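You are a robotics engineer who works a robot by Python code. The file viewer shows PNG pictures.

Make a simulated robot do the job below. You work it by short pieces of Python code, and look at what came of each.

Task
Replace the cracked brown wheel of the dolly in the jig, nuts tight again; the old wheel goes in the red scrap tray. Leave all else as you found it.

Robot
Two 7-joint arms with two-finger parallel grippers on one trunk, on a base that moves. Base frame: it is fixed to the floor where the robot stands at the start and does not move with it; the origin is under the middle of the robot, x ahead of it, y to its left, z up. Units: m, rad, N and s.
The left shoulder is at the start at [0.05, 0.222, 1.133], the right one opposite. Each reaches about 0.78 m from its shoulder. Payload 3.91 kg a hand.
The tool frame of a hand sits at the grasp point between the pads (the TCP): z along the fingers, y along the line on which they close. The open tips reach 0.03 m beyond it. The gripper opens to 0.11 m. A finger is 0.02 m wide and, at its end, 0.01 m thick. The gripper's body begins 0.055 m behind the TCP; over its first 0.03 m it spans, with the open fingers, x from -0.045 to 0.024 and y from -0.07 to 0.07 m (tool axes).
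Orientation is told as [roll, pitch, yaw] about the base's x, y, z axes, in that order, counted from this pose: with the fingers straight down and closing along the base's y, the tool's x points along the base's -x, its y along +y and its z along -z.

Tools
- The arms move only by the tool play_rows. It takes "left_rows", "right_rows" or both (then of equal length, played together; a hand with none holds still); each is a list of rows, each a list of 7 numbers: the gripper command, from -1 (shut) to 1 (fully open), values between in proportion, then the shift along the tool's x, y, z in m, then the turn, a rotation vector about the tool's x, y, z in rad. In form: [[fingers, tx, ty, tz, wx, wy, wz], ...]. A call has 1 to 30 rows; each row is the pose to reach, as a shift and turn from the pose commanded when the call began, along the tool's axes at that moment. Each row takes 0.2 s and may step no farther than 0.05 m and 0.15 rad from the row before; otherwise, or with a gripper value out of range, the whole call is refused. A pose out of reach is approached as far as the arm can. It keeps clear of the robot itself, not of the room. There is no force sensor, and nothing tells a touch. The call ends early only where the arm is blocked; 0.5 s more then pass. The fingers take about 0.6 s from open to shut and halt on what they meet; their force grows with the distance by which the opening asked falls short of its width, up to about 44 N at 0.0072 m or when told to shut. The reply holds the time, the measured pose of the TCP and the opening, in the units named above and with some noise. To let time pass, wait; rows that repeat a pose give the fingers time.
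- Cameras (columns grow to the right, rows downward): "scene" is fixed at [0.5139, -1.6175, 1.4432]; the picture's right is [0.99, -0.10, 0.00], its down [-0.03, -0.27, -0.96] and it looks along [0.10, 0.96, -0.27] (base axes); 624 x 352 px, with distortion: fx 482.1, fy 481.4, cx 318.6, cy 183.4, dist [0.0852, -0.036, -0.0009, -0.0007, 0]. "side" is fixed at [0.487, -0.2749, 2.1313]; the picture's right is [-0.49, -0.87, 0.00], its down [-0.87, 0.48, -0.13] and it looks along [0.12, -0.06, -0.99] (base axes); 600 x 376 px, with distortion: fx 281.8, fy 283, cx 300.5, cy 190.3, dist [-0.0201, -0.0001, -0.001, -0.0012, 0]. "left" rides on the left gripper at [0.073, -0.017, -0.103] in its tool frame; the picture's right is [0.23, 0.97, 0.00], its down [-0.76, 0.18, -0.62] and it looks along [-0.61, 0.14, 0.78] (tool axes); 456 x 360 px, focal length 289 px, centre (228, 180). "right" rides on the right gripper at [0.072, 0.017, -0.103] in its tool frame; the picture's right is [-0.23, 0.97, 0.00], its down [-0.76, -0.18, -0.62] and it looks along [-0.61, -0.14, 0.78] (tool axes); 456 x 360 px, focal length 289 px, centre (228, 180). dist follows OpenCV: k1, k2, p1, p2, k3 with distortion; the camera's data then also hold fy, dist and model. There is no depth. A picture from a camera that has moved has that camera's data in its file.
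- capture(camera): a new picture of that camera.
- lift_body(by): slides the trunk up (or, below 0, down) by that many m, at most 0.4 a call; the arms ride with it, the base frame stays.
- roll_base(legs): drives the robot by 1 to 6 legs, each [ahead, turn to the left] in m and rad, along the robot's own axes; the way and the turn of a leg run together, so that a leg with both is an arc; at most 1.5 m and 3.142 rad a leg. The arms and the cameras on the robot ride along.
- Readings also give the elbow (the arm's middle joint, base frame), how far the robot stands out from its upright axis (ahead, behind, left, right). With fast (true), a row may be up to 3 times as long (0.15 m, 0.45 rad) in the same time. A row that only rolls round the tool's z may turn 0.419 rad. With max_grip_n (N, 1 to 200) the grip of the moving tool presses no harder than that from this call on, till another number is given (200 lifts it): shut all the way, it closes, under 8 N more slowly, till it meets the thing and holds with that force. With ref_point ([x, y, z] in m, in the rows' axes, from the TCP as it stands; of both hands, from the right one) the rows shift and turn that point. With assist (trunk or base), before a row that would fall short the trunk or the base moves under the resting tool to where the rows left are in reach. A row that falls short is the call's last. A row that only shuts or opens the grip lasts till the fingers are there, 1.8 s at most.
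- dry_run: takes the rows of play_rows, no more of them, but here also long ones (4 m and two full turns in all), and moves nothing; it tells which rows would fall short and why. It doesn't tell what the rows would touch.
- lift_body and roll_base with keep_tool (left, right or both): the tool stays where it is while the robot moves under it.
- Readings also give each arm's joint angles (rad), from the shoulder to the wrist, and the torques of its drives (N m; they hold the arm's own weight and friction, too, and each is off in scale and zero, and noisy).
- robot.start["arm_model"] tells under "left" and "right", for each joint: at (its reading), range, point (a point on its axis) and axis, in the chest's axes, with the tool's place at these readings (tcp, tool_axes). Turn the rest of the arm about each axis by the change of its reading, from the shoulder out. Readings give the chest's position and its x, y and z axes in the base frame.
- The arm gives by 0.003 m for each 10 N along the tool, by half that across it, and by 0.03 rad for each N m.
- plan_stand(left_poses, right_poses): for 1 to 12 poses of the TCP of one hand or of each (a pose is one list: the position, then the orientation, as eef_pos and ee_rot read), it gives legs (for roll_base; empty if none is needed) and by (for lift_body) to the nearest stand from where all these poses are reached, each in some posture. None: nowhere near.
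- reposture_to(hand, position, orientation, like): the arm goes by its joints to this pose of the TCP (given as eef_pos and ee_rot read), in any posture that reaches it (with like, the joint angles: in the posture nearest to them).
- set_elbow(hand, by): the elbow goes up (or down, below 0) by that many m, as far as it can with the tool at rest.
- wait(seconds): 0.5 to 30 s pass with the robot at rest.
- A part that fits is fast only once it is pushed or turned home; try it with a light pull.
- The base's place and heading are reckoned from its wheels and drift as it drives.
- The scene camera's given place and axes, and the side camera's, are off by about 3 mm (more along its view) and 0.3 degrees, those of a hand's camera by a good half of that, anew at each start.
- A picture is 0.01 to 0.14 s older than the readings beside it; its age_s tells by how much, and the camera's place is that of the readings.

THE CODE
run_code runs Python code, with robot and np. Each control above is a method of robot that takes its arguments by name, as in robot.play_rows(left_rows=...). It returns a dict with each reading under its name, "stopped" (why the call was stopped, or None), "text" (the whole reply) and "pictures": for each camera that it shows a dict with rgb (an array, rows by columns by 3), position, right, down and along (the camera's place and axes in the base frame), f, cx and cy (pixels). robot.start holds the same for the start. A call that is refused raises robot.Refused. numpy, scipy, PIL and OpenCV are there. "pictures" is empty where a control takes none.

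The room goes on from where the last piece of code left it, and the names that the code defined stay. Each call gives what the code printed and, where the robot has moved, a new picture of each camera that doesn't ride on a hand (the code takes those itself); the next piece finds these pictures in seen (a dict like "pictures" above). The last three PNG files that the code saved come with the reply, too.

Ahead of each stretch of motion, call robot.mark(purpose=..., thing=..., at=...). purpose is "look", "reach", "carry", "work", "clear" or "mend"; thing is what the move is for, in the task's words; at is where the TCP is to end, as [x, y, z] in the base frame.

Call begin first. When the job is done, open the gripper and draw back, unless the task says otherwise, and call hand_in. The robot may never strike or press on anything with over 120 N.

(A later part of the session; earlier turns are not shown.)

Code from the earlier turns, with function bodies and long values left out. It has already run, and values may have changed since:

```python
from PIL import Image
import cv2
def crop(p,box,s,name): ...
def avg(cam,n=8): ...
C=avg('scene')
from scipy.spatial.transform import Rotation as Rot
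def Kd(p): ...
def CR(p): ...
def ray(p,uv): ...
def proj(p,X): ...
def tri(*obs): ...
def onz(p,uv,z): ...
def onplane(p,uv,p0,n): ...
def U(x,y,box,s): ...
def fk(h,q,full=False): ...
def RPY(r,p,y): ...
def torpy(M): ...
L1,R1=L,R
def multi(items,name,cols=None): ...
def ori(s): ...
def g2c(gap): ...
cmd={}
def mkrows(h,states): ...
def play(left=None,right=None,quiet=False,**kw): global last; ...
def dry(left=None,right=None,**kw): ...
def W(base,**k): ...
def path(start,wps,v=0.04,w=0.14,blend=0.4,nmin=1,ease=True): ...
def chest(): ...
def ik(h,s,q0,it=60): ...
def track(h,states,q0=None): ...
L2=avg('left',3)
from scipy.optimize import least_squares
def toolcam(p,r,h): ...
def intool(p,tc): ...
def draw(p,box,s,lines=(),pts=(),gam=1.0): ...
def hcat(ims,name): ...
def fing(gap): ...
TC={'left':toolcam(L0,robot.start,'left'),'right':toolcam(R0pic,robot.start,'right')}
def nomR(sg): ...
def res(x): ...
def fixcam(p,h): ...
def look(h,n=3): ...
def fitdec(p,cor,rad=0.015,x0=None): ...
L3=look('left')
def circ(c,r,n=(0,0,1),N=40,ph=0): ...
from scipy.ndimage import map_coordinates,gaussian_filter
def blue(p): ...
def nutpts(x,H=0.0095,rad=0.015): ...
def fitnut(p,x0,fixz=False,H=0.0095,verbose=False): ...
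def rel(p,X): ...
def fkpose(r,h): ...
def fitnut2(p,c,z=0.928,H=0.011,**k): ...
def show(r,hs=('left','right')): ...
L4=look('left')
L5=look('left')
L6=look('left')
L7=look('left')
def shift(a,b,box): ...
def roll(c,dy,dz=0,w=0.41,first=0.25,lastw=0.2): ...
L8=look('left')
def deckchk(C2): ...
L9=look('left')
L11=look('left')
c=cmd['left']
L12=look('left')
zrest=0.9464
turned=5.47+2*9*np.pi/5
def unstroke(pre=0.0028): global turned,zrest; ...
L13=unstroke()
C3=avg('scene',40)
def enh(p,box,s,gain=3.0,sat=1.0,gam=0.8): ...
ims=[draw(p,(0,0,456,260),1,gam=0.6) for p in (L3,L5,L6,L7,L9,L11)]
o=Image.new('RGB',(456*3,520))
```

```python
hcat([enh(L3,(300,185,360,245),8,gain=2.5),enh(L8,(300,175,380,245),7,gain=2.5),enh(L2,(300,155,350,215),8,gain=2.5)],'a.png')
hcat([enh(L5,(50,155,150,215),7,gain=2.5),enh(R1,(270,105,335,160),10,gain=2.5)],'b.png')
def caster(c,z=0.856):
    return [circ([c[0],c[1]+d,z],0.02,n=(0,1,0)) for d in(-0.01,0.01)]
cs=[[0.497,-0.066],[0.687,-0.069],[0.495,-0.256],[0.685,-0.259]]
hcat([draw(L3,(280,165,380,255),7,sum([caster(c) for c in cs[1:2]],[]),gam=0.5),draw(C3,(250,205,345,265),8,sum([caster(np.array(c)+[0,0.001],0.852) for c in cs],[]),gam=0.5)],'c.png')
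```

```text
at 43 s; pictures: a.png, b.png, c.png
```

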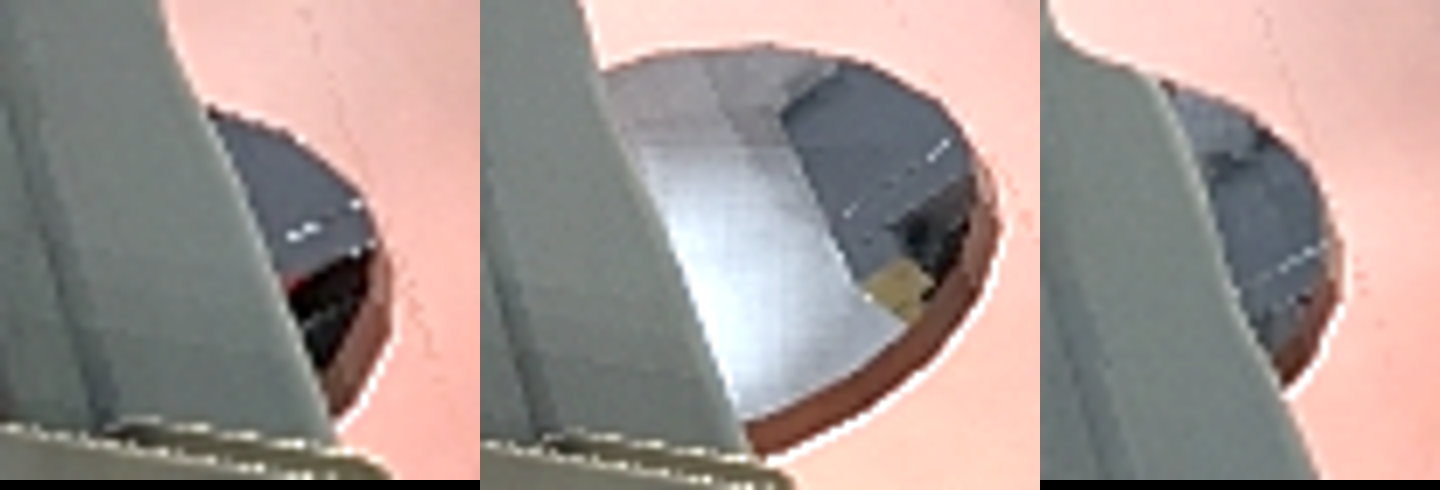

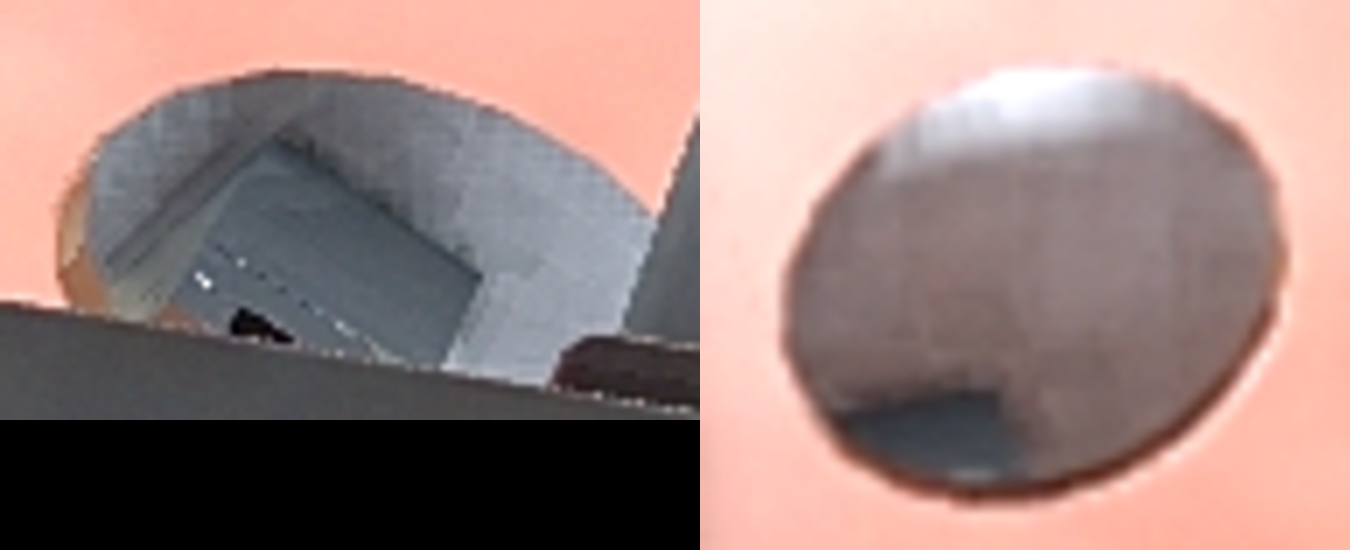

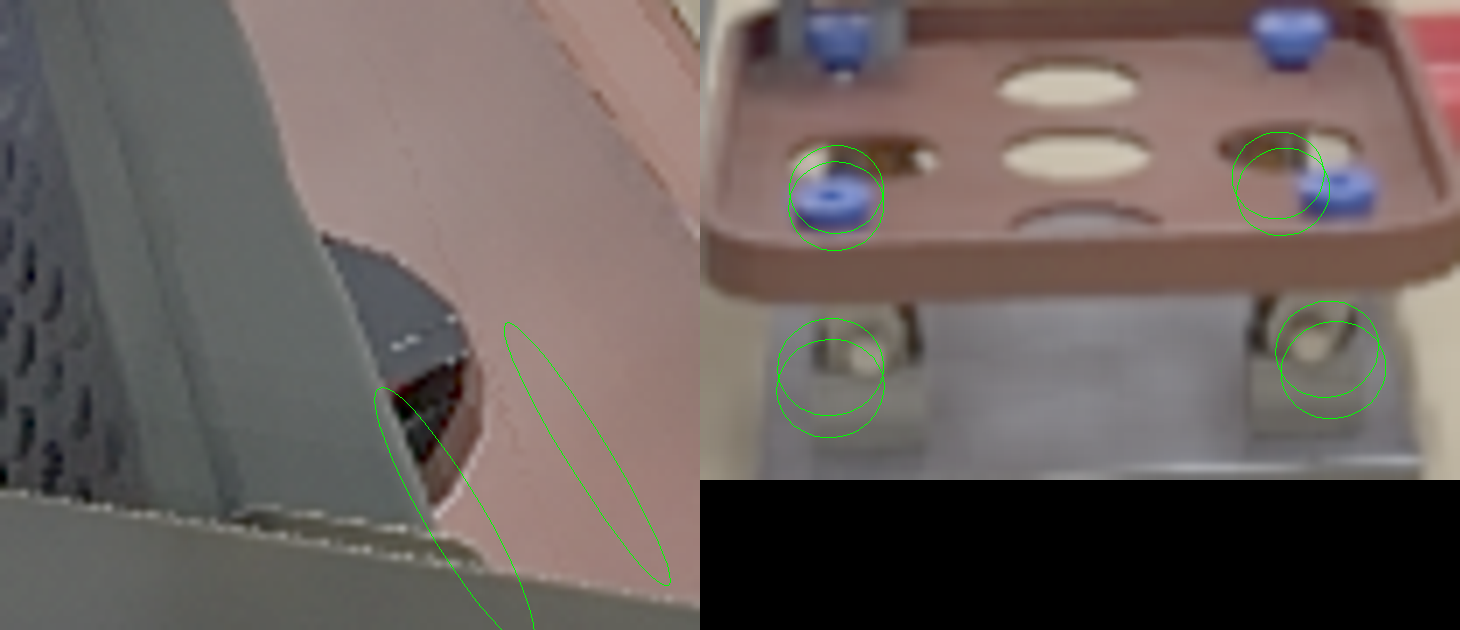

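```python
def deckchk(C2):
    d={nm:tuple(map(float,shift(C,C2,b))) for nm,b in [('FL',(318,202,340,216)),('NLrim',(248,206,256,230)),('NR',(248,228,276,246)),('FR',(322,224,350,243)),('jig',(255,260,345,272))]}
    global DC;DC=d;print(d)
pics=[]
for i in range(3):
    p=unstroke(0.0026);pics.append(p)
    x,e,n=fitnut2(p,[0.498,-0.067],z=0.928+zrest-0.9435+0.002);print(rel(p,x)*1000,e)
    if DC['FL'][1]+DC['NR'][1]>-0.2: break
hcat([draw(p,(190,100,265,185),6,gam=0.6) for p in pics],'a.png')
```

```text
left t 50.4 cmd [ 0.498  -0.067   0.9513  0.001  -0.001   4.51    0.    ] 
    err mm [ 1.6  1.4 -0.3] fk [1.1 1.  0.1] rot err [ 0.002 -0.006  0.003] [ 0.002 -0.001  0.001] gap 0.0286 
    q [2.047, -0.049, -2.04, 1.62, -1.065, 1.114, 2.803] tq [14.9, 2.36, 4.8, -2.29, 0.17, 0.04, -0.18]
{'FL': (0.05, -0.0), 'NLrim': (0.02, -0.21), 'NR': (-0.02, -0.01), 'FR': (0.02, -0.0), 'jig': (0.05, -0.02)}
turns 4.470577538712667
[-0.5198  0.0326 15.3384] 0.35
at 51 s; pictures: scene, side, a.png
```

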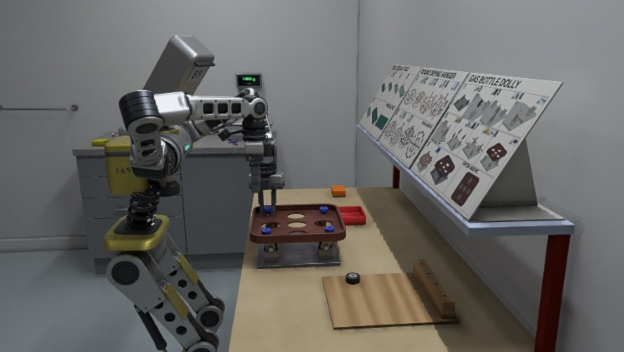

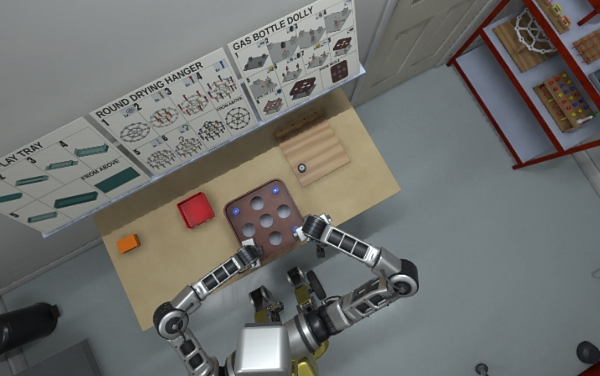

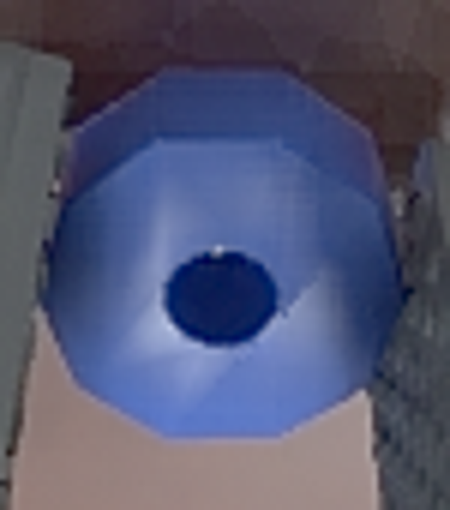

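```python
NUTFREE=cmd['left'].copy()
robot.mark(purpose='carry',thing='near-left blue nut',at=[0.655,0.075,0.854])
c=cmd['left']
st=[W(c,dz=0.005),W(c,dz=0.014)]
st+=path(st[-1],[W(c,z=1.0),W(c,p=[0.655,0.075,0.97],yaw=4.2),W(c,p=[0.655,0.075,0.875],yaw=4.1)],v=0.035,blend=[0.5,0.5])
print(track('left',st)[-1],dry(left=st))
play(left=st)
L14=look('left');C4=avg('scene',8);S4=avg('side',8)
hcat([draw(L14,(0,0,456,260),2,gam=0.8),draw(C4,(245,190,375,275),6,gam=0.6)],'a.png')
```

```text
[ 1.7401  0.2108 -2.1186  1.21   -1.2111  1.166   1.8373  0.    ] every row is in reach
left t 53.6 cmd [ 0.655  0.075  0.875  0.001 -0.001  4.1    0.   ] 
    err mm [1.3 0.8 0. ] fk [ 1.4  1.1 -1. ] rot err [ 0.    -0.001  0.006] [-0.001 -0.001  0.006] gap 0.0284 
    q [1.731, 0.215, -2.108, 1.204, -1.222, 1.171, 1.84] tq [18.16, -0.22, 4.82, -1.92, 0.14, -0.02, -0.2]
at 54 s; pictures: scene, side, a.png
```

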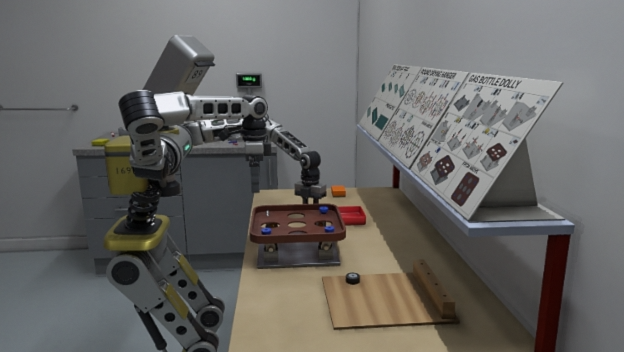

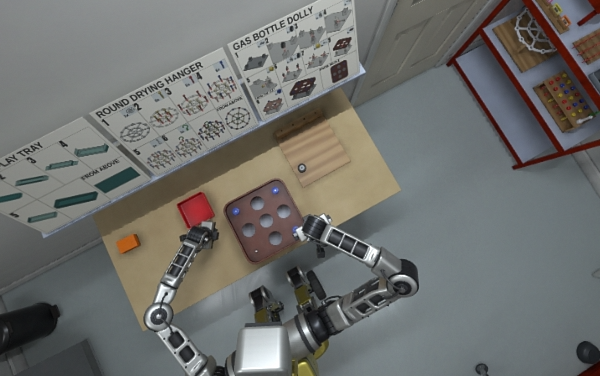

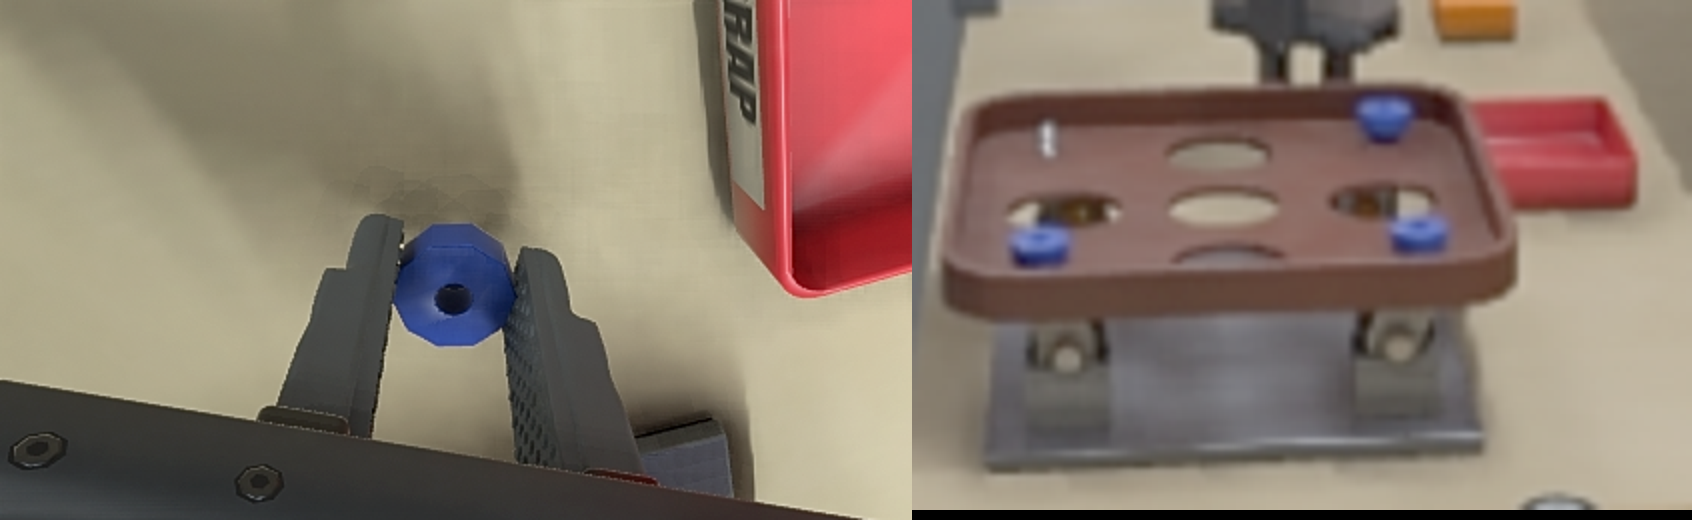

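```python
L1f=fixcam(L1,'left');R1f=fixcam(R1,'right')
hcat([draw(L14,(320,190,390,260),8,gam=0.7),draw(L1f,(110,65,160,115),11,gam=0.7)],'a.png')
hcat([draw(L14,(340,80,440,170),7,gam=0.8),draw(L1f,(160,95,270,200),6,gam=0.8)],'b.png')
```

```text
at 54 s; pictures: a.png, b.png
```

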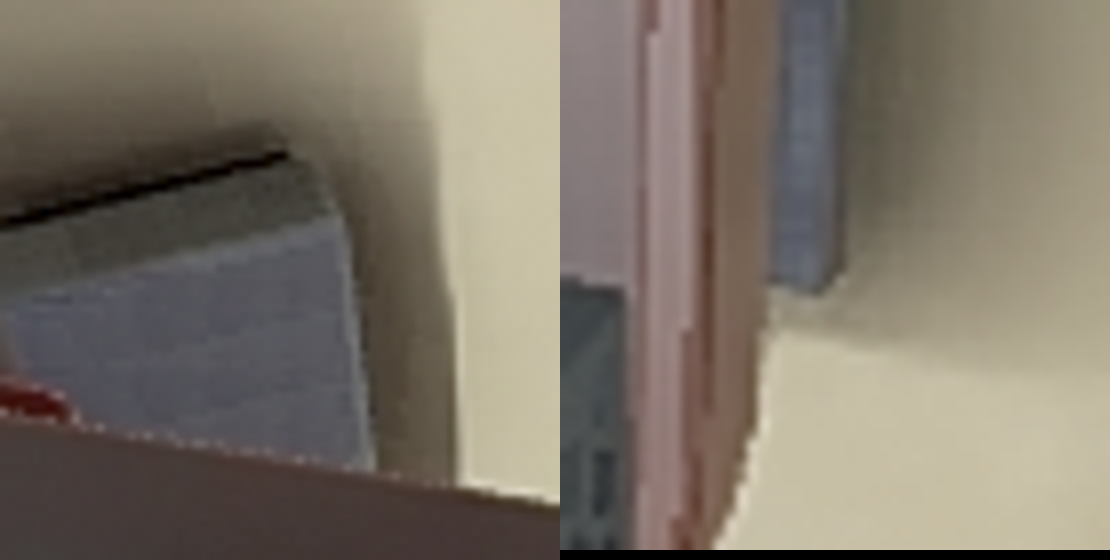

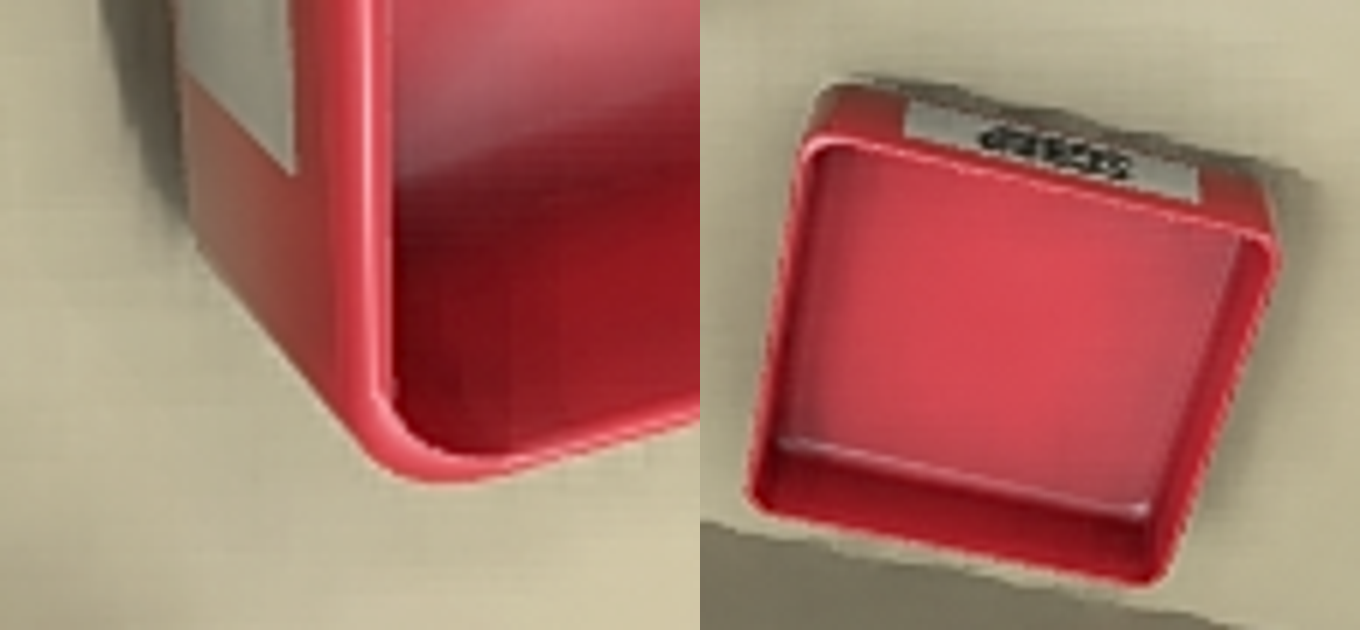

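```python
print('jig top corner',tri((L14,U(338,212,(320,190),8)),(L1f,U(822-560,297,(110,65),11))))
print('jig bottom corner',tri((L14,U(297,152,(320,190),8)),(L1f,U(845-560,266,(110,65),11))))
print('label top',tri((L14,U(298,180,(340,80),7)),(L1f,U(903-700,135,(160,95),6))))
print('label bot',tri((L14,U(186,76,(340,80),7)),(L1f,U(908-700,100,(160,95),6))))
print('tray',[onz(L1f,U(x-700,y,(160,95),6),0.851) for x,y in [(805,130),(1285,238),(1160,592),(740,508)]])
# deck holes
def deckmodel(x,rh=0.027,dh=0.078):
    c,s=np.cos(x[3]),np.sin(x[3]);Rz=np.array([[c,-s,0],[s,c,0],[0,0,1]])
    o=[]
    for d in [(0,0),(dh,0),(-dh,0),(0,dh),(0,-dh)]:
        o.append([Rz@q+x[:3] for q in circ([d[0],d[1],0],rh)])
    return o
xd=np.array([0.5915,-0.163,0.908,-0.015])
hcat([draw(R1f,(230,0,456,220),4,deckmodel(xd),gam=0.7),draw(L7,(300,80,456,260),4,deckmodel(xd),gam=0.7)],'a.png')
hcat([draw(L5,(0,0,170,220),4,deckmodel(xd),gam=0.7),draw(L6,(300,0,456,120),4,deckmodel(xd),gam=0.7)],'b.png')
```

```text
jig top corner (array([ 0.7178, -0.0306,  0.8292]), [0.0002, 0.0002])
jig bottom corner (array([ 0.7163, -0.0295,  0.8218]), [0.0006, 0.0006])
label top (array([0.7293, 0.0655, 0.8482]), [0.0006, 0.0006])
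label bot (array([0.7292, 0.0649, 0.8281]), [0.0006, 0.0006])
tray [array([0.7317, 0.0411, 0.851 ]), array([0.7333, 0.1695, 0.851 ]), array([0.8626, 0.1683, 0.851 ]), array([0.8594, 0.0374, 0.851 ])]
at 54 s; pictures: a.png, b.png
```

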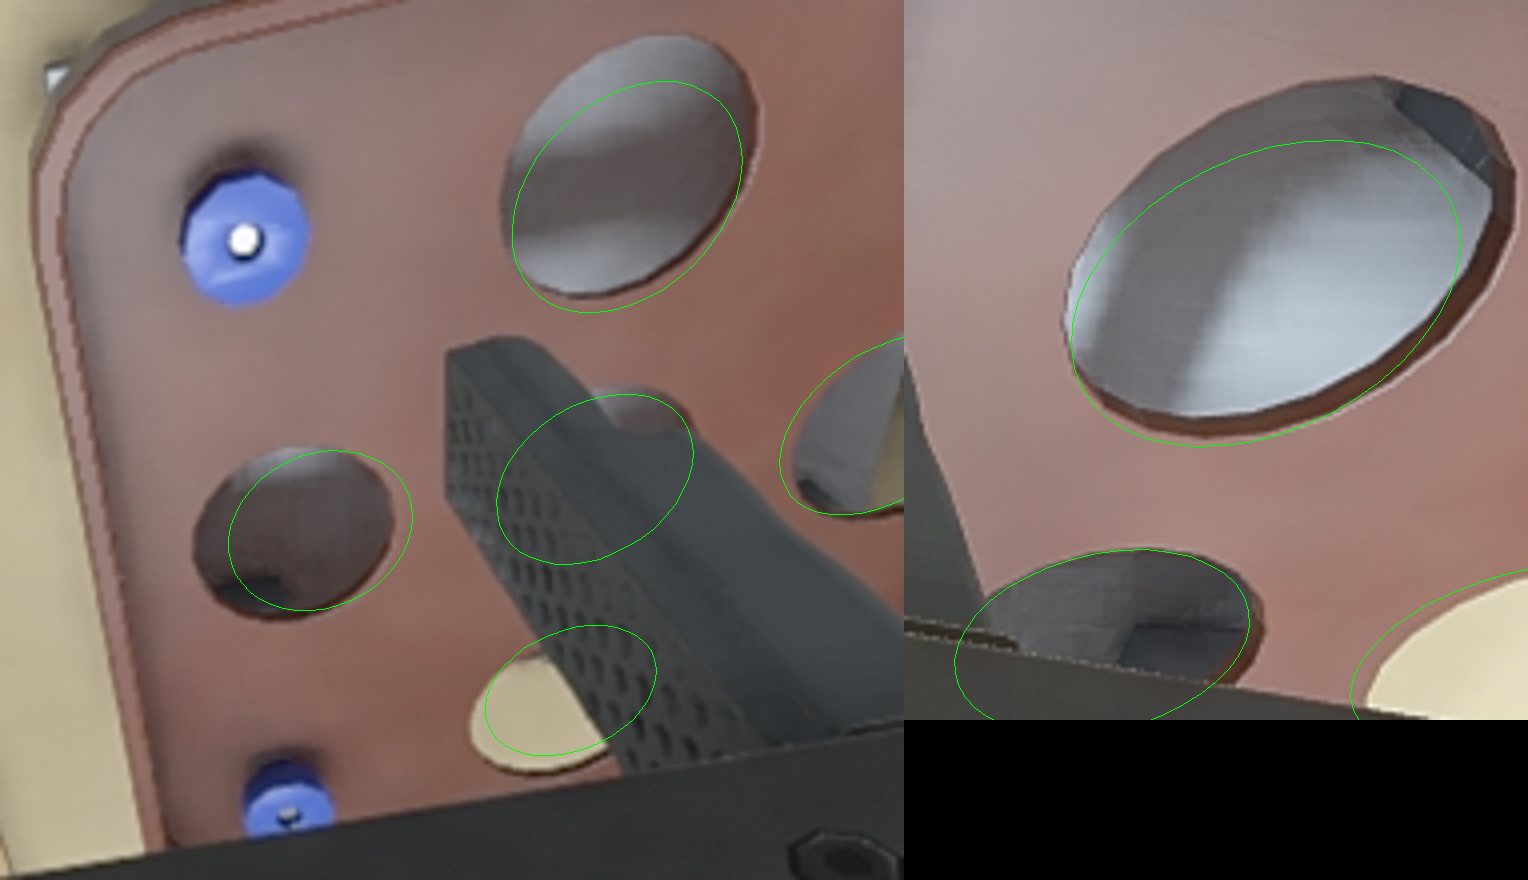

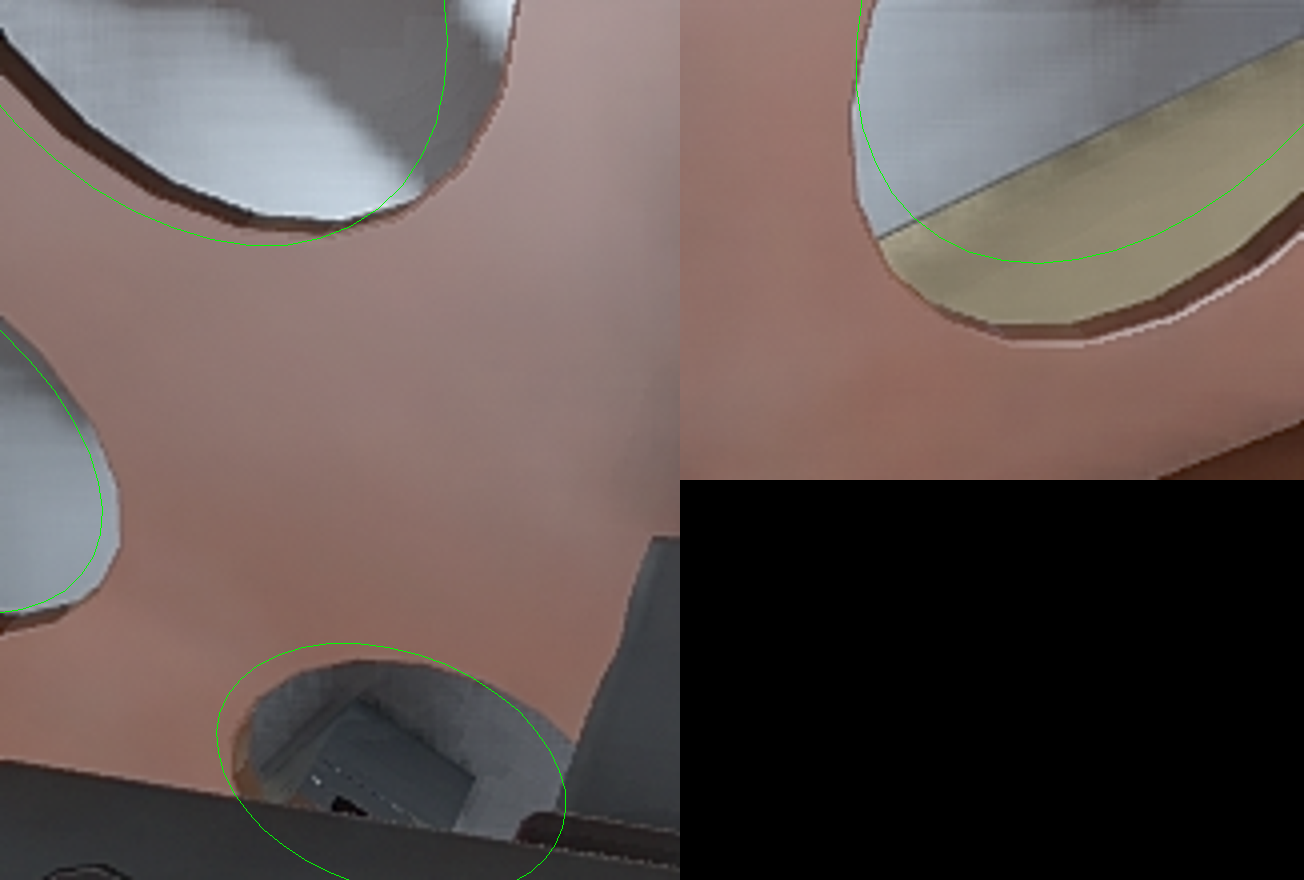

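```python
c=cmd['left']
play(left=path(c,[W(c,z=0.8555)],v=0.012))
NUTPARK=cmd['left'].copy()
L15=look('left');x,e,n=fitnut2(L15,[0.655,0.075],z=0.841);print(x,e,rel(L15,x)*1000)
robot.mark(purpose='clear',thing='near-left blue nut',at=[0.655,0.075,0.90])
c=cmd['left']
play(left=[W(c,gap=0.046)])
L16=look('left');x,e,n=fitnut2(L16,[0.655,0.075],z=0.841);print(x,e,rel(L16,x)*1000);NUTP=x
robot.mark(purpose='reach',thing='deck of the dolly',at=[0.592,-0.120,0.925])
c=cmd['left']
st=path(c,[W(c,z=1.0,dyaw=-0.1),W(c,p=[0.591,-0.121,1.02],yaw=3.2,gap=0.052),W(c,p=[0.591,-0.121,0.972],yaw=np.pi-0.015,gap=0.052)],blend=[0.45,0.5])
print(track('left',st)[-1],dry(left=st))
play(left=st)
L17=look('left')
draw(L17,(0,0,456,260),3,deckmodel(xd,0.029,0.085),gam=0.7).save('a.png')
```

```text
left t 54.4 cmd [ 0.655   0.075   0.8555  0.001  -0.001   4.1     0.    ] 
    err mm [2.2 0.8 0.2] fk [ 1.1 -0.  -0.6] rot err [-0.     0.002  0.007] [-0.001  0.     0.005] gap 0.0284 
    q [1.693, 0.202, -2.119, 1.183, -1.237, 1.143, 1.838] tq [19.07, -0.05, 4.83, -1.42, 0.09, -0.12, -0.13]
[0.655  0.0746 0.8397 0.2817] 0.29 [-1.0226  0.0486 16.0967]
left t 55.0 cmd [ 0.655   0.075   0.8555  0.001  -0.001   4.1     0.046 ] 
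    err mm [2.2 0.9 0.2] fk [ 1.5  1.1 -0.6] rot err [-0.001 -0.002 -0.004] [-0.    -0.001 -0.003] gap 0.0454 
    q [1.693, 0.204, -2.119, 1.183, -1.239, 1.143, 1.829] tq [17.92, -0.07, 4.51, -1.42, 0.13, -0.04, -0.13]
[0.6542 0.0747 0.8385 0.2858] 0.2 [-0.9708  0.2002 16.6972]
[ 1.8177 -0.2514 -1.8741  0.952  -1.1619  1.4249  1.1217  0.    ] every row is in reach
left t 57.8 cmd [ 0.591  -0.121   0.972   0.001  -0.001   3.1266  0.052 ] 
    err mm [1.6 1.7 1. ] fk [1.9 2.1 0.4] rot err [ 0.002 -0.002  0.003] [-0.    -0.002  0.003] gap 0.0519 
    q [1.812, -0.246, -1.873, 0.958, -1.171, 1.421, 1.126] tq [17.07, 1.1, 4.47, -1.87, 0.13, -0.09, -0.05]
at 58 s; pictures: scene, side, a.png
```

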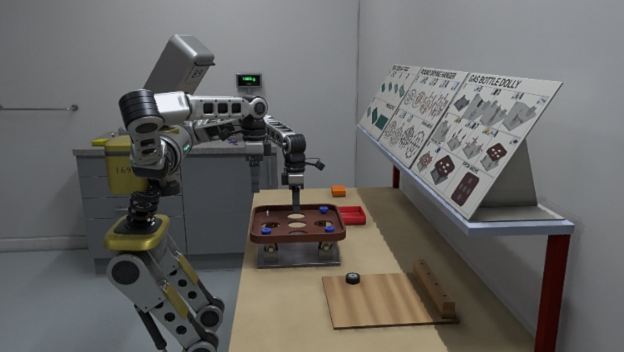

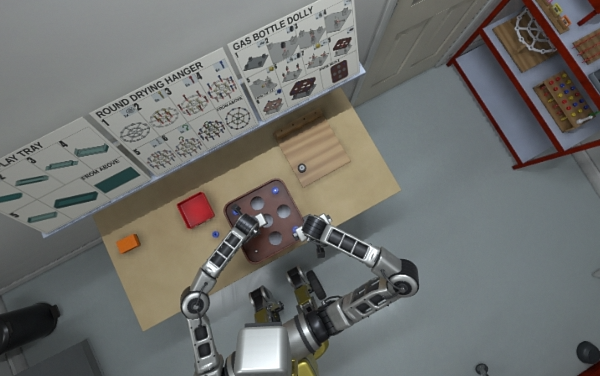

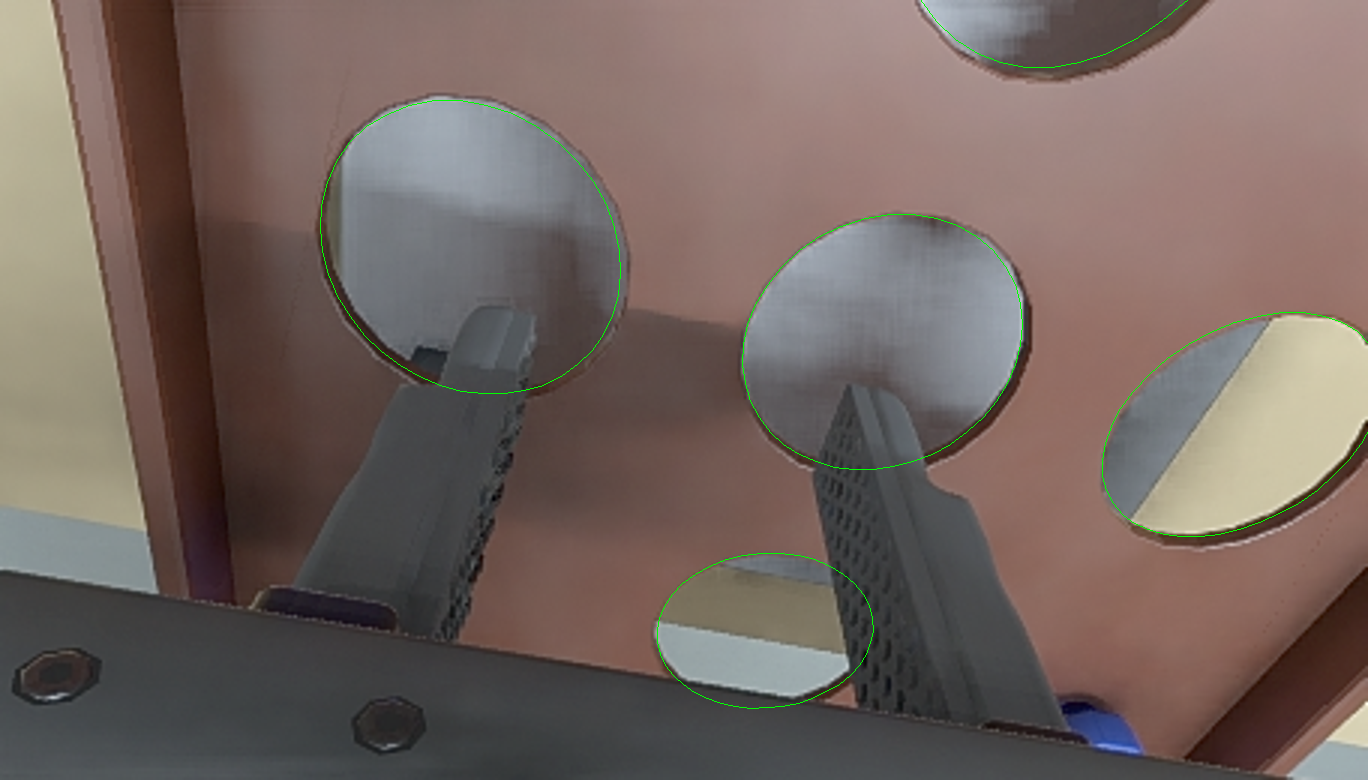

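```python
def red(p):
    a=p['rgb'].astype(float)+10;return (a[...,0]-a[...,1])/(a[...,0]+a[...,1])
def edgefit(p,im,model,x0,free,srs=(8,4,2,2),thr=0.04,mask=None,xs=None,prior=None):
    "model(x)->(pts Nx3, outward pts Nx3): im rises from pts toward outward"
    im=gaussian_filter(im,0.5);x=np.array(x0,float);free=np.array(free)
    for sr in srs:
        A,B,T=model(x);a=proj(p,A);b=proj(p,B);t=proj(p,T)-a;t/=np.linalg.norm(t,axis=1)[:,None]
        n=np.c_[t[:,1],-t[:,0]];n*=np.sign(((b-a)*n).sum(1))[:,None]
        idx=[];Q_=[]
        for i in range(len(a)):
            if not(3<a[i,0]<im.shape[1]-4 and 3<a[i,1]<im.shape[0]-4):continue
            if mask is not None and not mask[int(a[i,1]),int(a[i,0])]:continue
            ss=np.arange(-sr-1,sr+1.01,0.25);Q=a[i]+np.outer(ss,n[i])
            pr=map_coordinates(im,[Q[:,1],Q[:,0]],order=1,mode='nearest');gr=pr[6:]-pr[:-6];k=gr.argmax()
            if gr[k]>thr:
                wv=np.clip(gr-0.6*gr[k],0,None)*(abs(np.arange(len(gr))-k)<6)
                idx.append(i);Q_.append(a[i]+n[i]*(wv@ss[3:-3])/wv.sum())
        Q_=np.array(Q_)
        def f(y):
            z=x.copy();z[free]=y
            o=((proj(p,model(z)[0][idx])-Q_)*n[idx]).sum(1)
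            return o if prior is None else np.r_[o,prior(z)]
        s=least_squares(f,x[free],loss='soft_l1',f_scale=0.3,x_scale=1e-3 if xs is None else np.array(xs)[free]);x[free]=s.x
    return x,round(float(np.median(np.abs(s.fun))),2),len(idx)
def handmask(p,gap):
    m=np.ones((360,456),np.uint8);q=intool(p,TC[p['h']])
    for sg in(-1,1):
        for z0,z1,th in[(0.031,-0.002,0.014),(0.002,-0.06,0.024)]:
            pts=[[x,sg*(gap/2+y),z] for x in(-0.0115,0.0115) for y in(-0.0005,th) for z in(z0,z1)]
            cv2.fillConvexPoly(m,cv2.convexHull(proj(q,np.array(pts)).round().astype(np.int32)),0)
    b=[[0,186],[456,262],[456,360],[0,360]] if p['h']=='left' else [[0,255],[456,176],[456,360],[0,360]]
    cv2.fillConvexPoly(m,np.array(b,np.int32),0)
    return cv2.erode(m,np.ones((5,5)))>0
def deckR(x): return Rot.from_rotvec([x[4],x[5],0]).as_matrix()@Rot.from_rotvec([0,0,x[3]]).as_matrix()
def fitdeck(p,x0,gap,free=(0,1,2,3)):
    x0=np.array(x0,float);an=np.linspace(0,2*np.pi,48,endpoint=False);u=np.c_[np.cos(an),np.sin(an),0*an];tt=np.c_[-np.sin(an),np.cos(an),0*an]
    ds=np.array([(0,0,0),(1,0,0),(-1,0,0),(0,1,0),(0,-1,0)],float)
    cam=deckR(x0).T@(p['position']-x0[:3])
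    low=np.concatenate([((d*x0[7]+u*x0[6]-cam)*u).sum(1)>0 for d in ds])
    uu=np.tile(u,(5,1));T=np.tile(tt,(5,1));dd=np.repeat(ds,48,0)
    def model(x):
        A=dd*x[7]+uu*x[6]-np.outer(low,[0,0,x[8]]);Rm=deckR(x)
        return [a@Rm.T+x[:3] for a in(A,A+uu*1e-3,A+T*1e-3)]
    return edgefit(p,red(p),model,x0,list(free),mask=handmask(p,gap),xs=[1e-3]*3+[.01]*3+[1e-3]*3)
x,e,n=fitdeck(L17,[0.5915,-0.163,0.908,-0.015,0,0,0.03,0.085,0.003],0.052,free=(0,1,2,3,6,8));print(x,e,n)
XD=x.copy();print('tool',rel(L17,x)*1000,L17['P'],torpy(L17['R']))
print('NL stud',XD[:3]+deckR(XD)@[-0.095,0.095,0],'web',XD[:3]+deckR(XD)@[0,0.0425,0])
print(fitdeck(R1f,XD,0.11),fitdeck(L17,XD,0.052,free=(0,1,2,3,4,5)))
```

```text
[ 0.5912 -0.1636  0.9094 -0.0209  0.      0.      0.0297  0.085   0.0044] 0.23 145
tool [ 1.0124 43.0385 62.6842] [ 0.5904 -0.1206  0.9721] [0.0002 0.0053 3.1284]
NL stud [ 0.4982 -0.0667  0.9094] web [ 0.5921 -0.1211  0.9094]
(array([ 0.5919, -0.1642,  0.9076, -0.0253,  0.    ,  0.    ,  0.0297,  0.085 ,  0.0044]), 0.25, 114) (array([ 0.5912, -0.1636,  0.9094, -0.0197, -0.0033, -0.0038,  0.0297,  0.085 ,  0.0044]), 0.18, 145)
at 58 s; pictures: none, as the robot has not moved
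```

```python
c=cmd['left']
st=path(c,[W(c,p=[0.5925,-0.1215,0.919],yaw=np.pi-0.022)],v=0.025)
play(left=st)
L18=look('left');x,e,n=fitdeck(L18,XD,0.052);print(x,e,n,rel(L18,x)*1000)
play(left=[W(cmd['left'],gap=0)])
L19=look('left');x,e,n=fitdeck(L19,XD,0.028);print(x,e,n,rel(L19,x)*1000)
DECKGRIP=cmd['left'].copy();C5=avg('scene',10);S5=avg('side',10);deckchk(C5)
robot.mark(purpose='carry',thing='deck of the dolly with its three sound casters',at=[0.57,0.385,0.90])
c=cmd['left']
play(left=[W(c,dz=z) for z in(0.003,0.008,0.015)])
L20=look('left');C6=avg('scene',10);deckchk(C6)
hcat([draw(p,(245,190,355,275),7,gam=0.55) for p in (C5,C6)],'a.png')
hcat([draw(p,(0,0,456,260),2,gam=0.7) for p in (L19,L20)],'b.png')
```

```text
left t 59.1 cmd [ 0.5925 -0.1215  0.919   0.001  -0.001   3.1196  0.052 ] 
    err mm [0.4 0.8 0.1] fk [1.6 2.4 1.3] rot err [ 0.001 -0.005  0.002] [-0.001 -0.004  0.003] gap 0.0519 
    q [1.717, -0.258, -1.929, 0.953, -1.223, 1.337, 1.126] tq [17.18, 0.91, 4.46, -1.33, 0.16, -0.02, -0.09]
[ 0.5922 -0.1627  0.9091 -0.0205  0.      0.      0.0297  0.085   0.0044] 0.31 93 [ 0.7157 42.6232 10.4133]
left t 59.6 cmd [ 0.5925 -0.1215  0.919   0.001  -0.001   3.1196  0.    ] 
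    err mm [0.4 0.7 0.3] fk [1.  2.1 1.1] rot err [-0.001 -0.005  0.002] [-0.001 -0.003  0.001] gap 0.0305 
    q [1.717, -0.258, -1.929, 0.955, -1.223, 1.337, 1.126] tq [16.78, 1.0, 4.53, -1.35, 0.1, 0.07, -0.14]
[ 0.5921 -0.1626  0.9089 -0.0211  0.      0.      0.0297  0.085   0.0044] 0.28 84 [ 0.6562 42.3935 10.7729]
{'FL': (0.08, -0.0), 'NLrim': (0.0, 0.19), 'NR': (-0.06, -0.04), 'FR': (0.01, -0.02), 'jig': (0.02, -0.02)}
left t 60.6 cmd [ 0.5925 -0.1215  0.934   0.001  -0.001   3.1196  0.    ] 
    err mm [ 1.4 -2.4 -4.7] fk [-0.5 -1.7 -6.1] rot err [ 0.021 -0.     0.001] [0.02  0.001 0.001] gap 0.0306 
    q [1.733, -0.278, -1.922, 0.927, -1.211, 1.375, 1.119] tq [22.83, 3.71, 7.12, -2.54, 0.06, 0.47, -0.17]
{'FL': (-0.18, -3.15), 'NLrim': (0.44, -4.21), 'NR': (-0.01, -0.38), 'FR': (0.17, 0.5), 'jig': (-0.01, -0.01)}
at 64 s; pictures: scene, side, a.png, b.png
```

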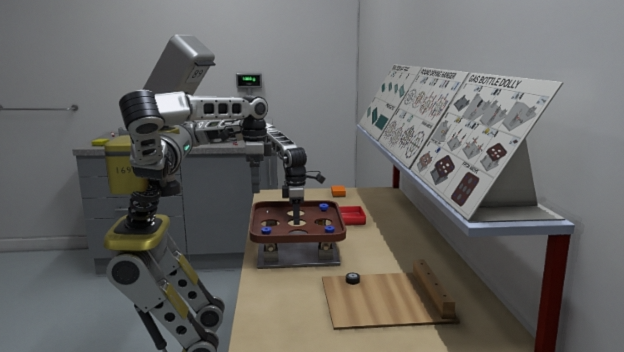

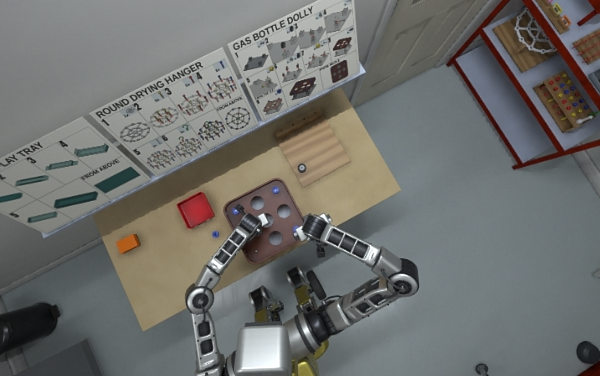

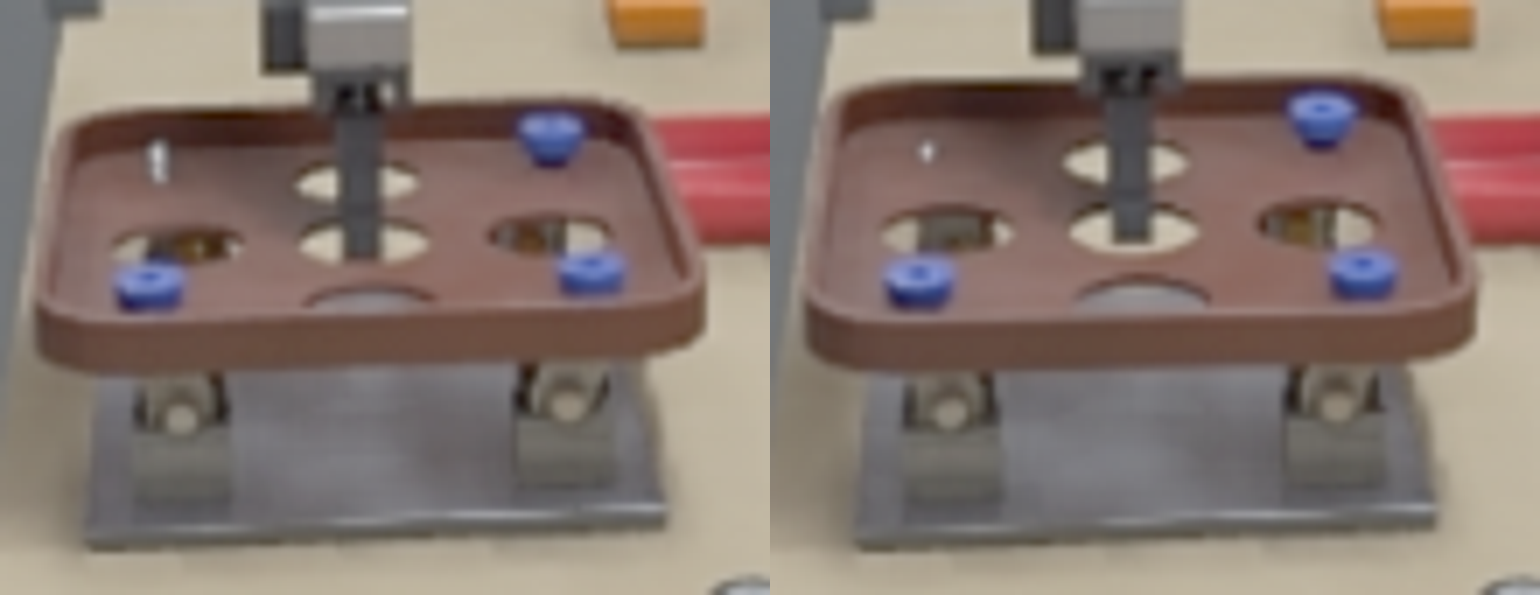

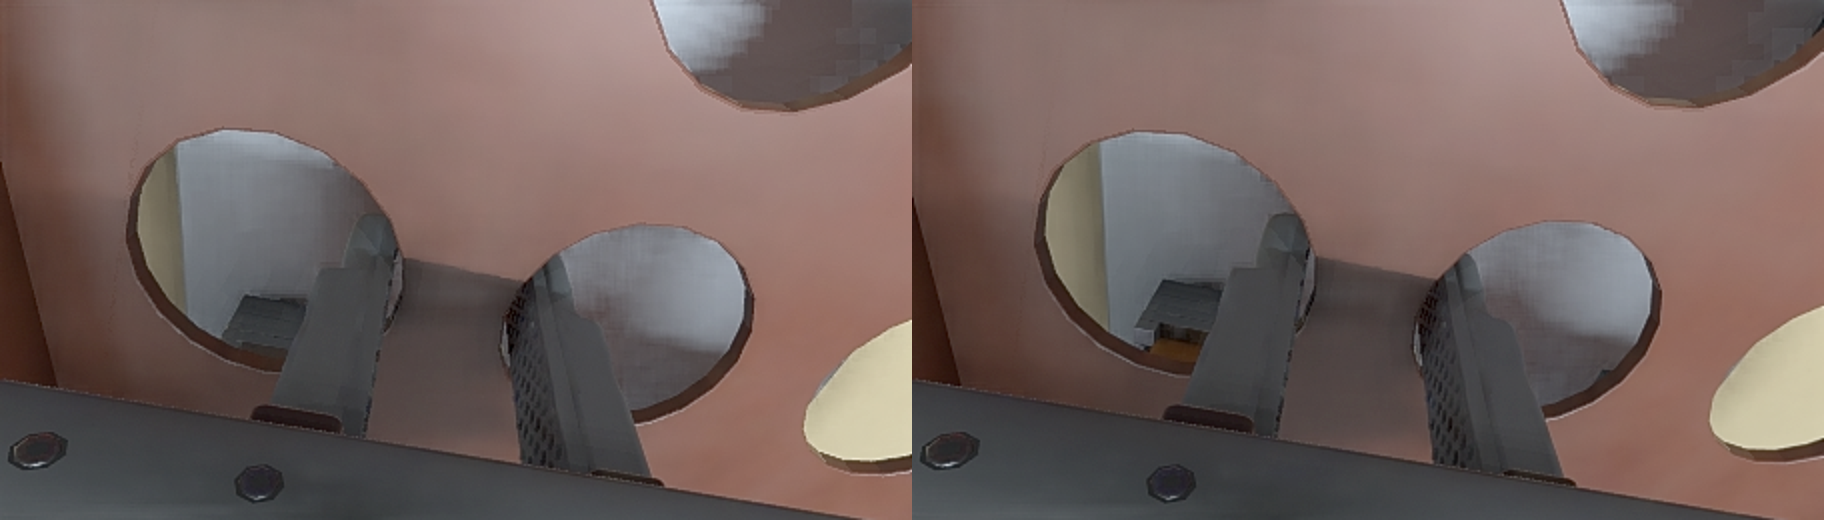

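```python
def deckintool(p,x0,gap=0.03):
    x,e,n=fitdeck(p,x0,gap,free=(0,1,2,3,4,5))
    Rr=p['R'].T@deckR(x)
    print('deck',x[:6],e,n,'in tool',rel(p,x)*1000,'normal in tool',Rr[:,2],'x axis',Rr[:,0]);return x
L21=look('left',1)
x=deckintool(L19,XD)
x0=XD.copy();x0[2]+=0.007;x0[4]=0.04
x=deckintool(L20,x0);x=deckintool(L21,x)
L22=look('left',1);x=deckintool(L22,x)
C7=avg('scene',6)
hcat([draw(p,(245,190,355,275),7,gam=0.55) for p in (C6,C7)],'a.png')
```

```text
deck [ 0.5922 -0.1625  0.909  -0.0206 -0.0011 -0.0053] 0.27 82 in tool [ 0.7079 42.3063 10.7193] normal in tool [ 0.0005 -0.002  -1.    ] x axis [ 1.     -0.0015  0.0005]
deck [ 0.5901 -0.1658  0.915  -0.0177  0.0507  0.0084] 0.21 86 in tool [ 0.6344 42.4254 12.6005] normal in tool [ 0.0124  0.0324 -0.9994] x axis [ 0.9999 -0.0017  0.0123]
deck [ 0.5912 -0.1646  0.9158 -0.0188  0.0492  0.0089] 0.22 86 in tool [ 0.6076 42.4584 12.706 ] normal in tool [ 0.0124  0.0349 -0.9993] x axis [ 0.9999 -0.0011  0.0124]
deck [ 0.5911 -0.1646  0.9158 -0.0186  0.0488  0.009 ] 0.22 86 in tool [ 0.5815 42.4456 12.7229] normal in tool [ 0.0125  0.0347 -0.9993] x axis [ 0.9999 -0.0012  0.0124]
at 68 s; pictures: a.png
```

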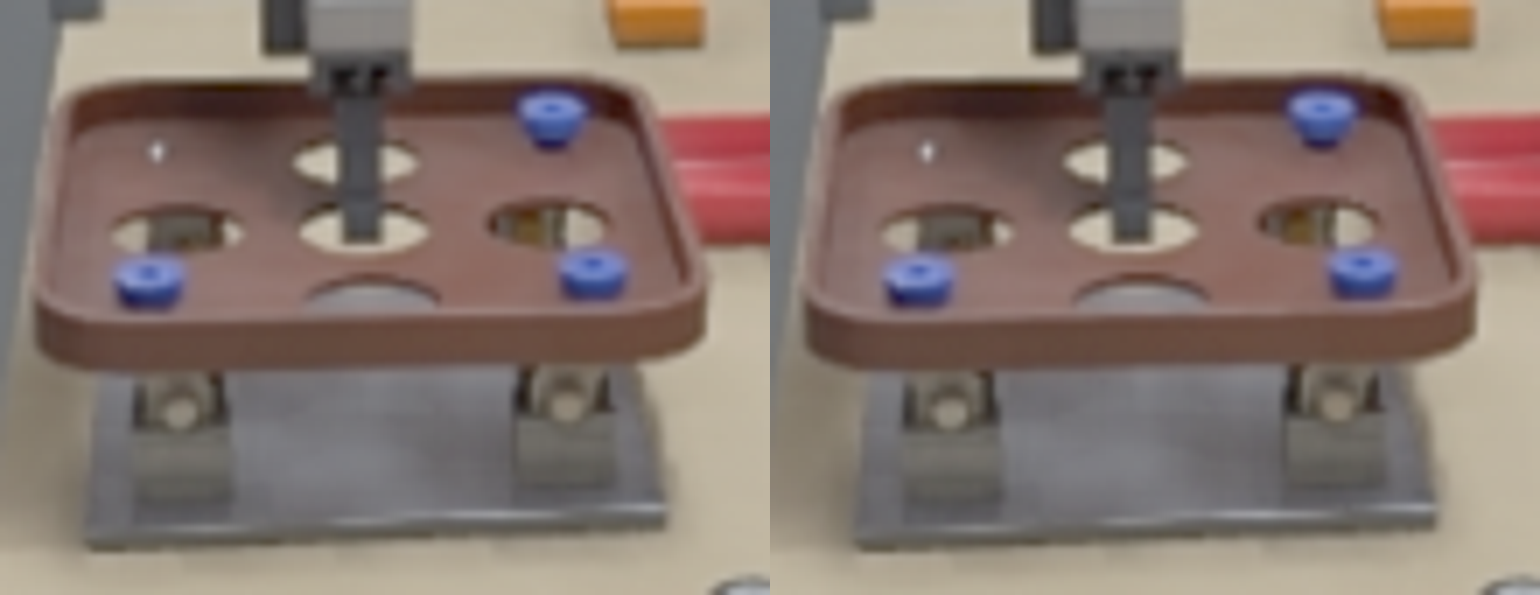

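```python
c=cmd['left']
play(left=[W(c,dz=0.02*t,dy=0.002*t,da=-0.047*t,db=-0.008*t) for t in(0.15,0.4,0.75,1)])
L23=look('left',1)
x0=x.copy();x0[2]+=0.022;x0[4]=0.005;x0[5]=0
x=deckintool(L23,x0)
C8=avg('scene',6)
L24=look('left',1);x=deckintool(L24,x)
hcat([draw(C8,(245,180,355,275),7,gam=0.55),draw(L24,(0,0,456,260),2,gam=0.7)],'a.png')
```

```text
left t 72.6 cmd [ 0.5925 -0.1195  0.954  -0.046  -0.009   3.1196  0.    ] 
    err mm [ 1.5 -2.8 -5.3] fk [ 0.4 -3.9 -6.7] rot err [ 0.005  0.002 -0.001] [0.006 0.004 0.001] gap 0.0307 
    q [1.768, -0.223, -1.883, 0.995, -1.199, 1.346, 1.131] tq [23.64, 5.74, 6.43, -2.71, -0.02, 1.74, -0.14]
deck [ 0.5917 -0.1665  0.9314 -0.0115  0.1366  0.0445] 0.6 70 in tool [ 1.0057 42.2334 20.0589] normal in tool [ 0.055   0.1767 -0.9827] x axis [ 0.9985 -0.0158  0.0531]
deck [ 0.5916 -0.1655  0.9291 -0.0276  0.1624  0.026 ] 0.24 96 in tool [ 0.3158 41.9402 22.1325] normal in tool [ 0.0377  0.2035 -0.9783] x axis [ 0.9993 -0.0015  0.0382]
at 74 s; pictures: scene, side, a.png
```

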